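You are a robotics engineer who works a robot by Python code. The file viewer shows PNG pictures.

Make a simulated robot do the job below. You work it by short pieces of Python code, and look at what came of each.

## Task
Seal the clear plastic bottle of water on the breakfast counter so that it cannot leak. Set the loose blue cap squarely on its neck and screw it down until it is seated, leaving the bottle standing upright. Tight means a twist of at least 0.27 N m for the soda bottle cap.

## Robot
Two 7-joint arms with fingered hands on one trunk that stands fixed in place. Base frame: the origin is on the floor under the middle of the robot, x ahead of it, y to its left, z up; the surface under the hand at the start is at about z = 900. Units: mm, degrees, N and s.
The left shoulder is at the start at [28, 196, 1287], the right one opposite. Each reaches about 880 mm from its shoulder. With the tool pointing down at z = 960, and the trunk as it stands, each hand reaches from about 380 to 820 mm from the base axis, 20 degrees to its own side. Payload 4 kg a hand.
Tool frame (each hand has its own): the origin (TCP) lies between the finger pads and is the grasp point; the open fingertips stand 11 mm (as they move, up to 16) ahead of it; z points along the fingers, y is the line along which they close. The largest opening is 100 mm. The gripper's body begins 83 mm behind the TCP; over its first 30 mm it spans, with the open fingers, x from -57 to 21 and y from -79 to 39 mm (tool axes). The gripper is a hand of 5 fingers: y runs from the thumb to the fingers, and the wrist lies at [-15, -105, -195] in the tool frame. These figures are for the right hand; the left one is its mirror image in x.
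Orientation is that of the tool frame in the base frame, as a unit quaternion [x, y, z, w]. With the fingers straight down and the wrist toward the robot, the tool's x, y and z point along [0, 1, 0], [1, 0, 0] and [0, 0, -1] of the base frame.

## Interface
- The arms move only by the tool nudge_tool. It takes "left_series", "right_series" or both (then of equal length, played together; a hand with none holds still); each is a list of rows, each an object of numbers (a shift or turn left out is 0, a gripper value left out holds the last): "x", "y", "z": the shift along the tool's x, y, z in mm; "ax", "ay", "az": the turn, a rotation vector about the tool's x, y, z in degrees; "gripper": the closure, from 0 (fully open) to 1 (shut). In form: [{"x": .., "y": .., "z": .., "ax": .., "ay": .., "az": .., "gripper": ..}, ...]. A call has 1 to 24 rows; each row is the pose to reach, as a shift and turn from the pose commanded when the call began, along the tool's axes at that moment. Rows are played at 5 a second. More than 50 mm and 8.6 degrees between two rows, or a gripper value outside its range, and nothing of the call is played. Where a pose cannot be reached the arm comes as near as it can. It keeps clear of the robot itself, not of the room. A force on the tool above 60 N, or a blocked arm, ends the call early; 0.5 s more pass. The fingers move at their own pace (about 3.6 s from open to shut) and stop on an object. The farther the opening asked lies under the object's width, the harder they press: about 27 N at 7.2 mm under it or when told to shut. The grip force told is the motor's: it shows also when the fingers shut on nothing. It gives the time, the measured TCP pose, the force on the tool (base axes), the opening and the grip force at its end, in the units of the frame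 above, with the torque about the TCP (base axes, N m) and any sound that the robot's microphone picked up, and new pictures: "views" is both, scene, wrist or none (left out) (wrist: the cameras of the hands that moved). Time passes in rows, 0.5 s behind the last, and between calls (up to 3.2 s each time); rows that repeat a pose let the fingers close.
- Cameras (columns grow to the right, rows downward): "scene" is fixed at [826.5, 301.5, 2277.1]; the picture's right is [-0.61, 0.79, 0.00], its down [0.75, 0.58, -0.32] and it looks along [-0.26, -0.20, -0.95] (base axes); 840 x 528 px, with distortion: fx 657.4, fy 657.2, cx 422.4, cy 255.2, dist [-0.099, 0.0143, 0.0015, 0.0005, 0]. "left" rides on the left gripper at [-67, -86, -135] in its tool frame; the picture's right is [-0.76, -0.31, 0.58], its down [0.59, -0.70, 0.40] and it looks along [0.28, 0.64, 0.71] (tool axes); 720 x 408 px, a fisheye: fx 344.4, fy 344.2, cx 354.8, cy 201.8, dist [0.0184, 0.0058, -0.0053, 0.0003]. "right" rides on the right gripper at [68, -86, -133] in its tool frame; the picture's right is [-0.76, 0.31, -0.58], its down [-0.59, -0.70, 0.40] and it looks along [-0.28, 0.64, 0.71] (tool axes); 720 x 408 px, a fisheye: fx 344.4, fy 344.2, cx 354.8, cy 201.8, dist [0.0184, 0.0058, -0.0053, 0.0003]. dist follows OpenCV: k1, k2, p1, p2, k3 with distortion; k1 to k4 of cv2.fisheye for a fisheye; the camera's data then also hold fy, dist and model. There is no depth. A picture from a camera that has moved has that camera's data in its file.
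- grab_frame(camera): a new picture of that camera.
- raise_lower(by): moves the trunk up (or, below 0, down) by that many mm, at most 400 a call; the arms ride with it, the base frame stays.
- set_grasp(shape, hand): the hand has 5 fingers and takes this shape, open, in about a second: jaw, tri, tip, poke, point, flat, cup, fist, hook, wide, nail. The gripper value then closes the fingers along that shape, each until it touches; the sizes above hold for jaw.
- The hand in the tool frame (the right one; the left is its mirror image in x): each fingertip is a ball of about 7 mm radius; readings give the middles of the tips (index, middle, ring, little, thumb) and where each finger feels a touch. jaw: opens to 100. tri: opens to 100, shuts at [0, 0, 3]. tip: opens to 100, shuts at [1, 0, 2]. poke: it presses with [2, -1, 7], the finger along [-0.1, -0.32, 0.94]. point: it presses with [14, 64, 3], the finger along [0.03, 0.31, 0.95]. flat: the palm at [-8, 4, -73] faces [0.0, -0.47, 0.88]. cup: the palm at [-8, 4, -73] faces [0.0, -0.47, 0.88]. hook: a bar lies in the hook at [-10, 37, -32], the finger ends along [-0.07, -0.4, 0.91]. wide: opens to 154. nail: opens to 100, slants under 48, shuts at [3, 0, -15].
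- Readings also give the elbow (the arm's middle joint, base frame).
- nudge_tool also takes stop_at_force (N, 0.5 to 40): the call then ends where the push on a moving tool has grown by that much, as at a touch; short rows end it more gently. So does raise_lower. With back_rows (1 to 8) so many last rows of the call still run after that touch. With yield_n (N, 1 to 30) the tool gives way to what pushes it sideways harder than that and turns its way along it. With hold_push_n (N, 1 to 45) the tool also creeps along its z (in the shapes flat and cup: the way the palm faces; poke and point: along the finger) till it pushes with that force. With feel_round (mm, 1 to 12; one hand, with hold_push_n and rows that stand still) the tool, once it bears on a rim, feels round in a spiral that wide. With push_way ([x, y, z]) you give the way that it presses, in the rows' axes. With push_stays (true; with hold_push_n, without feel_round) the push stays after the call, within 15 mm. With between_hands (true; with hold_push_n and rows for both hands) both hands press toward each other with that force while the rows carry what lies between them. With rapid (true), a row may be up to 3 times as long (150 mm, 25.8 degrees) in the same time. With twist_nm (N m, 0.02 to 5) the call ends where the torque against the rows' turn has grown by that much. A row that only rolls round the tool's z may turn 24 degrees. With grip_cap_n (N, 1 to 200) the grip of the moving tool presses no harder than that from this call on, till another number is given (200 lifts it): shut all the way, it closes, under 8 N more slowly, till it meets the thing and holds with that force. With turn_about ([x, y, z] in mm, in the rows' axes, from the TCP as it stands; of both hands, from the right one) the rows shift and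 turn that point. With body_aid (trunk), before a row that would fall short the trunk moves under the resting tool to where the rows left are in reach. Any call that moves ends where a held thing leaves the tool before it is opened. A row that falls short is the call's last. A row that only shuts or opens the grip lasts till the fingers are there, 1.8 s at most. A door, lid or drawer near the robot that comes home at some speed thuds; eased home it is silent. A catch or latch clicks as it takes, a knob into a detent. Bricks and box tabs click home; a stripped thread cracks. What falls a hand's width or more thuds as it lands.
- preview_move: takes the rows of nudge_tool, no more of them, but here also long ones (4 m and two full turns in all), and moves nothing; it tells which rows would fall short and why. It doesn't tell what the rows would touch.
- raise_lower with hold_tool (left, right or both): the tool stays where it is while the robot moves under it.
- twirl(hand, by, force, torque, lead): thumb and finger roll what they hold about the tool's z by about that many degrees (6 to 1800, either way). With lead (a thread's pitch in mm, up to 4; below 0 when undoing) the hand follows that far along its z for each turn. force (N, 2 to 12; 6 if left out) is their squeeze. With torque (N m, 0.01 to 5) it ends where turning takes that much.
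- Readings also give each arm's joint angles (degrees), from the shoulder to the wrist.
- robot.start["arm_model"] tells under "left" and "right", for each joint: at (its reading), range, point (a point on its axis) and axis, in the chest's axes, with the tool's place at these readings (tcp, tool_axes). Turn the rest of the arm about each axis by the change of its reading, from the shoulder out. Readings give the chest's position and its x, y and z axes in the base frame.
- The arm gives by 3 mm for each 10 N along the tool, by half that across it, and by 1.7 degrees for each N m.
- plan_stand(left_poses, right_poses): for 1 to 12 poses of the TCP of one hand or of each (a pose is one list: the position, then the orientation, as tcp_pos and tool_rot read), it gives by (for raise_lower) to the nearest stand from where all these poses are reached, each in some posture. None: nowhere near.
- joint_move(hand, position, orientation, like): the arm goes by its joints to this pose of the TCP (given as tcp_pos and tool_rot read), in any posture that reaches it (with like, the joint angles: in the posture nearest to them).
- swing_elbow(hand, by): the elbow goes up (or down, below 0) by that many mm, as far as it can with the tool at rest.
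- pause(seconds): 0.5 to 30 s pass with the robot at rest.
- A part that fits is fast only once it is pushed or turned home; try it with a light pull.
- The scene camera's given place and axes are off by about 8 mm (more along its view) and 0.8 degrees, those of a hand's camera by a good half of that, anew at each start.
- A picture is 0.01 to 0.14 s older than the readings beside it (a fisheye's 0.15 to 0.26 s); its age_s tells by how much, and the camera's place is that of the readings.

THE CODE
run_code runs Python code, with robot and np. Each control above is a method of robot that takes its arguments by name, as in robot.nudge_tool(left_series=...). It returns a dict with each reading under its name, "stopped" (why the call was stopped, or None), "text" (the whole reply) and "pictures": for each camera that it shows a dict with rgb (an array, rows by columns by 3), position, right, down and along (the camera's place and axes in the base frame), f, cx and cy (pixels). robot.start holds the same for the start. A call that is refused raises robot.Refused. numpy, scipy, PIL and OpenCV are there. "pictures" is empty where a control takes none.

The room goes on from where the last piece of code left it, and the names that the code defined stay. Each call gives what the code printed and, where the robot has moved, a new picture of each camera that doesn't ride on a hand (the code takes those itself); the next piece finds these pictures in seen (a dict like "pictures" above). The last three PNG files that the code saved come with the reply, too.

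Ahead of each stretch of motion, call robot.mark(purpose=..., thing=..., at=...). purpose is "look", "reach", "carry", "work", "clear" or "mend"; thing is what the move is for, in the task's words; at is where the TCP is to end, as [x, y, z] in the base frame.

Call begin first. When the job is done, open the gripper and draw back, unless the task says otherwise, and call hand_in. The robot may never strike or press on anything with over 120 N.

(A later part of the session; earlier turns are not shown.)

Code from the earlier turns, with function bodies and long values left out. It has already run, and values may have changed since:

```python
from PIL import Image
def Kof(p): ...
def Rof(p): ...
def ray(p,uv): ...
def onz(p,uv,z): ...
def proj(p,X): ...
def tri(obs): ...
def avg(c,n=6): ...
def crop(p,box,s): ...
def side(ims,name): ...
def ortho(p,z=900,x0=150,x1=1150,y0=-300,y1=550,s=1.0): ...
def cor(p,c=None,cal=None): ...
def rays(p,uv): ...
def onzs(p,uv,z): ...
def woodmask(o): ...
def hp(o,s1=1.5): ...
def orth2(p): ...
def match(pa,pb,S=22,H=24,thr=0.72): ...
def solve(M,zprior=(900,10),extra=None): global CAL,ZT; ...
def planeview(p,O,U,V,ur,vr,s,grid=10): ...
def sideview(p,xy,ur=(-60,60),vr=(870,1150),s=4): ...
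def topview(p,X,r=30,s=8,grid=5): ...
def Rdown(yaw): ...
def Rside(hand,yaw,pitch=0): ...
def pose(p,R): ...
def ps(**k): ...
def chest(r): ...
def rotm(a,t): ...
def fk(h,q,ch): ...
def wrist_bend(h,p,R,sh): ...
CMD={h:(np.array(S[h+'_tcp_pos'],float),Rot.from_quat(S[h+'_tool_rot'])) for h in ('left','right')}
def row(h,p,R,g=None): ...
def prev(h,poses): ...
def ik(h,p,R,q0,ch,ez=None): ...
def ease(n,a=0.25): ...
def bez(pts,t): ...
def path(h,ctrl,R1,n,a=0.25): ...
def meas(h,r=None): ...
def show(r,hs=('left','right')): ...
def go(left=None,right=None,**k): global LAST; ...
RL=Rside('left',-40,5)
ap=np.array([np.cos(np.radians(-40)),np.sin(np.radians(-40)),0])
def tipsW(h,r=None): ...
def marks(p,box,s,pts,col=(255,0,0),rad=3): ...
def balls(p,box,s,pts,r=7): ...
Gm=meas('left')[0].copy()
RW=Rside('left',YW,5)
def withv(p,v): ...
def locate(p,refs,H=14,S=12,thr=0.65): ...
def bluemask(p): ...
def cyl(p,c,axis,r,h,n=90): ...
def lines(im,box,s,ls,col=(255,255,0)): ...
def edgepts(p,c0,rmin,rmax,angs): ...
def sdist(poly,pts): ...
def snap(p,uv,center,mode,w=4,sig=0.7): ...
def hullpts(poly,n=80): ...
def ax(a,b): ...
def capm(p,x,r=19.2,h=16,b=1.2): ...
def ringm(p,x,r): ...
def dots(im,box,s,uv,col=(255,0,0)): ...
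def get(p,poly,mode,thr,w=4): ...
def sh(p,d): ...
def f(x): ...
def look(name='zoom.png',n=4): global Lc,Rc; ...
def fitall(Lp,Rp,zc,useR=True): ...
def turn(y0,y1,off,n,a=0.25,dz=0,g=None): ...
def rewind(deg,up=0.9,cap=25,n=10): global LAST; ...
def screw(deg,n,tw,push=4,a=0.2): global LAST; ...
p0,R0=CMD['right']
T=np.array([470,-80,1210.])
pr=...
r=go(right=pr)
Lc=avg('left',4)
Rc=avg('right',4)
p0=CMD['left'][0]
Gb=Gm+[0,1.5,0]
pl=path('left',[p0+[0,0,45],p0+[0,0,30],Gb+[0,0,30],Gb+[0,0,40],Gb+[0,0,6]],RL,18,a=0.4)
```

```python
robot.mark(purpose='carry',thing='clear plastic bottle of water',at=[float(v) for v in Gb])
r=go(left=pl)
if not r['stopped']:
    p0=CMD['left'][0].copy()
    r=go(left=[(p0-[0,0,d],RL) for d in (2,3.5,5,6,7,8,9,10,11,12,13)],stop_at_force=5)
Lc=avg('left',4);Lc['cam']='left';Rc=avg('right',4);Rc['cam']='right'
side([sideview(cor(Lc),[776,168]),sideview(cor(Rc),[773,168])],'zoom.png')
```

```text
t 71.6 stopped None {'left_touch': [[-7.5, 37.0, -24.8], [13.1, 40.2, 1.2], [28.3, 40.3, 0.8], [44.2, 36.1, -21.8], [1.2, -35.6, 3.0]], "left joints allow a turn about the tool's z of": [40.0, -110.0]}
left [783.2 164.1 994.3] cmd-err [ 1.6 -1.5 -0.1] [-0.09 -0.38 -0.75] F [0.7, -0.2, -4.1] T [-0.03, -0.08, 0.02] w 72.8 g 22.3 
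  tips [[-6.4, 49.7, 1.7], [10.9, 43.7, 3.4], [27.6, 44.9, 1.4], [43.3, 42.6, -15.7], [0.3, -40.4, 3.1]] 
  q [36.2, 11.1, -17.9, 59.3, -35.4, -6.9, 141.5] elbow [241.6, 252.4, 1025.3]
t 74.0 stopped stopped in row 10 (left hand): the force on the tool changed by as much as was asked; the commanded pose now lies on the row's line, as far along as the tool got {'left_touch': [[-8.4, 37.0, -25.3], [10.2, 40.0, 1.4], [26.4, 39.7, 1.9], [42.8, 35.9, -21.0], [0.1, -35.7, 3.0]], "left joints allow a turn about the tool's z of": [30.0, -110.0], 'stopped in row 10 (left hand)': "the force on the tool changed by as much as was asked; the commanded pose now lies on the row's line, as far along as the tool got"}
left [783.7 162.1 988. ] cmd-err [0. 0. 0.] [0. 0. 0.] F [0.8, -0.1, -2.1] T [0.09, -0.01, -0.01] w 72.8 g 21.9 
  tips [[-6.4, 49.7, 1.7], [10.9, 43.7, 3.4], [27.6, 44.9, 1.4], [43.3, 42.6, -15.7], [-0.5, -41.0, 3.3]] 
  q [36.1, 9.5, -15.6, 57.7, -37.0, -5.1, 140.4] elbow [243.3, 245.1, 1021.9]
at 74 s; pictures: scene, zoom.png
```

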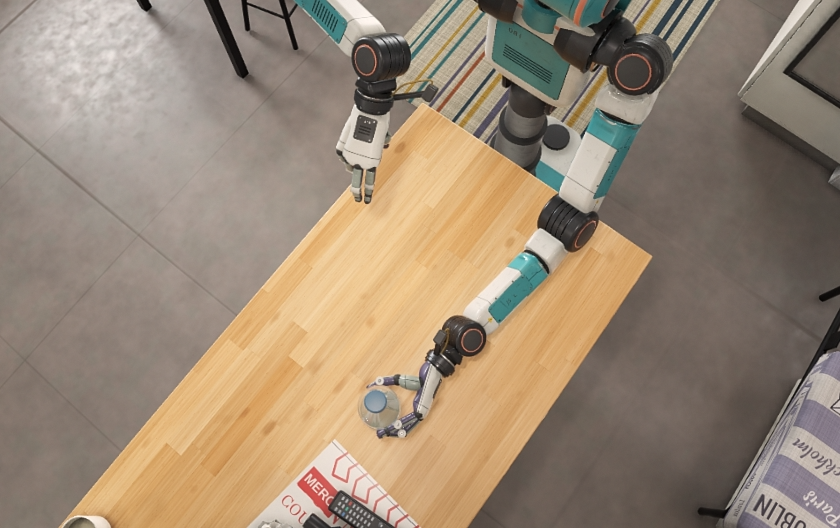

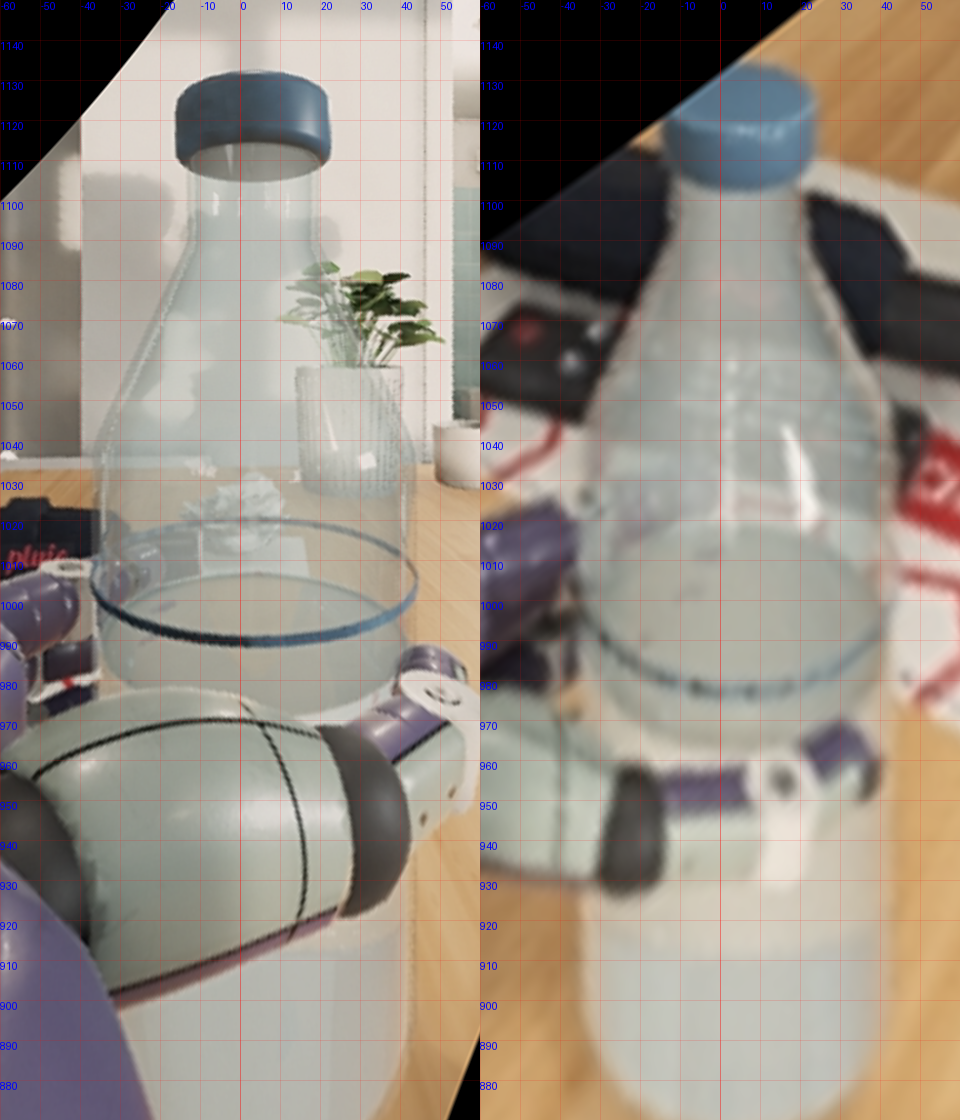

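```python
p0,R0=CMD['left'];T=p0-150*ap+[0,0,50]
pl=[(p0,R0,0.0)]+[(p,R,0.0) for p,R in path('left',[p0-60*ap,p0-110*ap+[0,0,10],T],R0,10,a=0.35)]
t=prev('left',pl);print(t)
if t.startswith('every'):
    robot.mark(purpose='clear',thing='clear plastic bottle of water',at=[float(v) for v in T])
    r=go(left=pl)
    Lc=avg('left',4);Lc['cam']='left';Rc=avg('right',4);Rc['cam']='right'
    side([sideview(cor(Lc),[776,165]),sideview(cor(Rc),[775,165]),Image.fromarray(Lc['rgb'])],'zoom.png')
```

```text
every row is in reach
left fingertips at the last pose, as now bent (base frame): [[704.0, 295.0, 1043.0], [700.0, 290.0, 1026.0], [698.0, 294.0, 1010.0], [683.0, 303.0, 996.0], [646.0, 225.0, 1037.0]]
t 78.3 stopped None {"left joints allow a turn about the tool's z of": [120.0, -180.0]}
left [ 670.2  259.  1037.9] cmd-err [ 1.4  0.5 -0.1] [-0.15  0.06  0.01] F [-0.5, -0.1, 0.2] T [0.04, -0.02, -0.01] w 98.7 g 0.0 
  tips [[-6.0, 56.1, 0.2], [10.9, 56.7, 4.4], [28.5, 58.0, 0.2], [43.0, 54.4, -21.2], [0.1, -58.0, 3.3]] 
  q [19.3, 37.5, -22.2, 93.5, -18.7, -18.7, 146.1] elbow [140.3, 398.3, 1029.1]
at 78 s; pictures: scene, zoom.png
```

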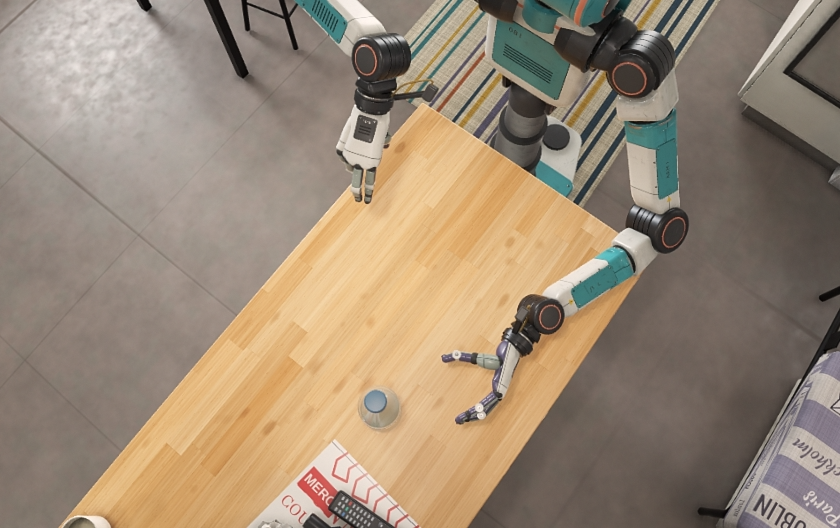

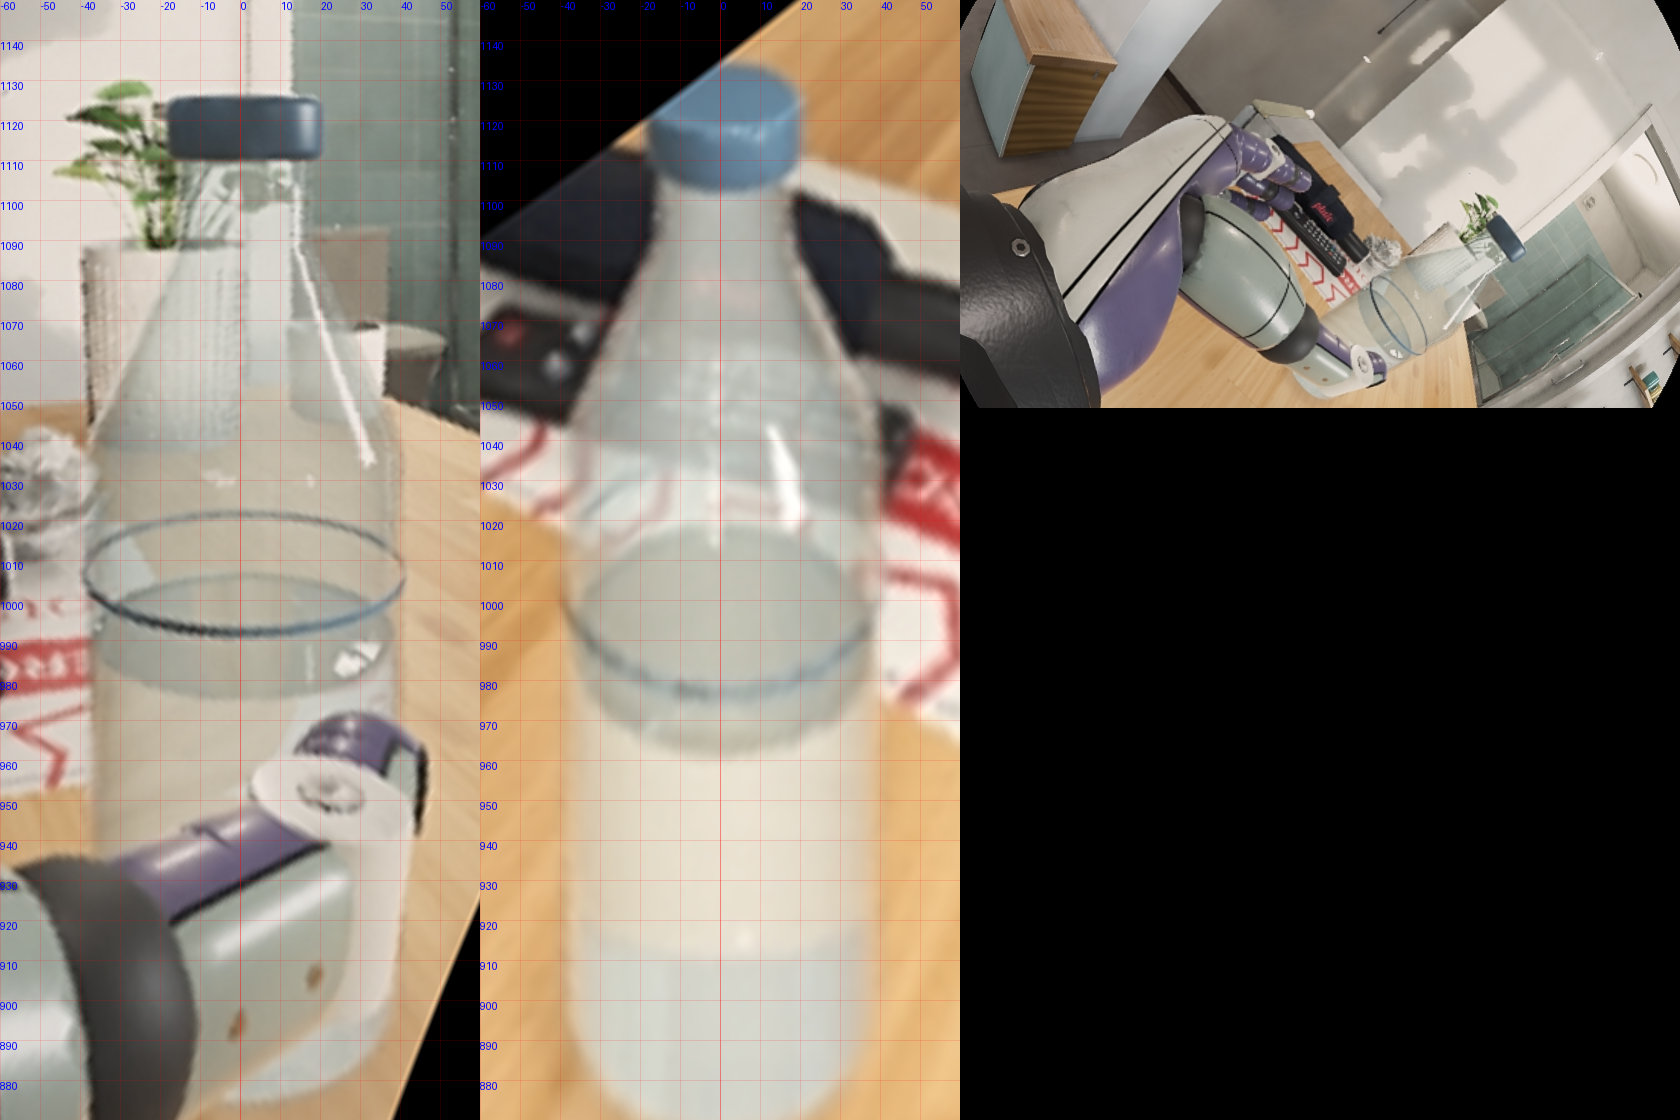

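Request:
hand_in()

```text
Handed in.
```

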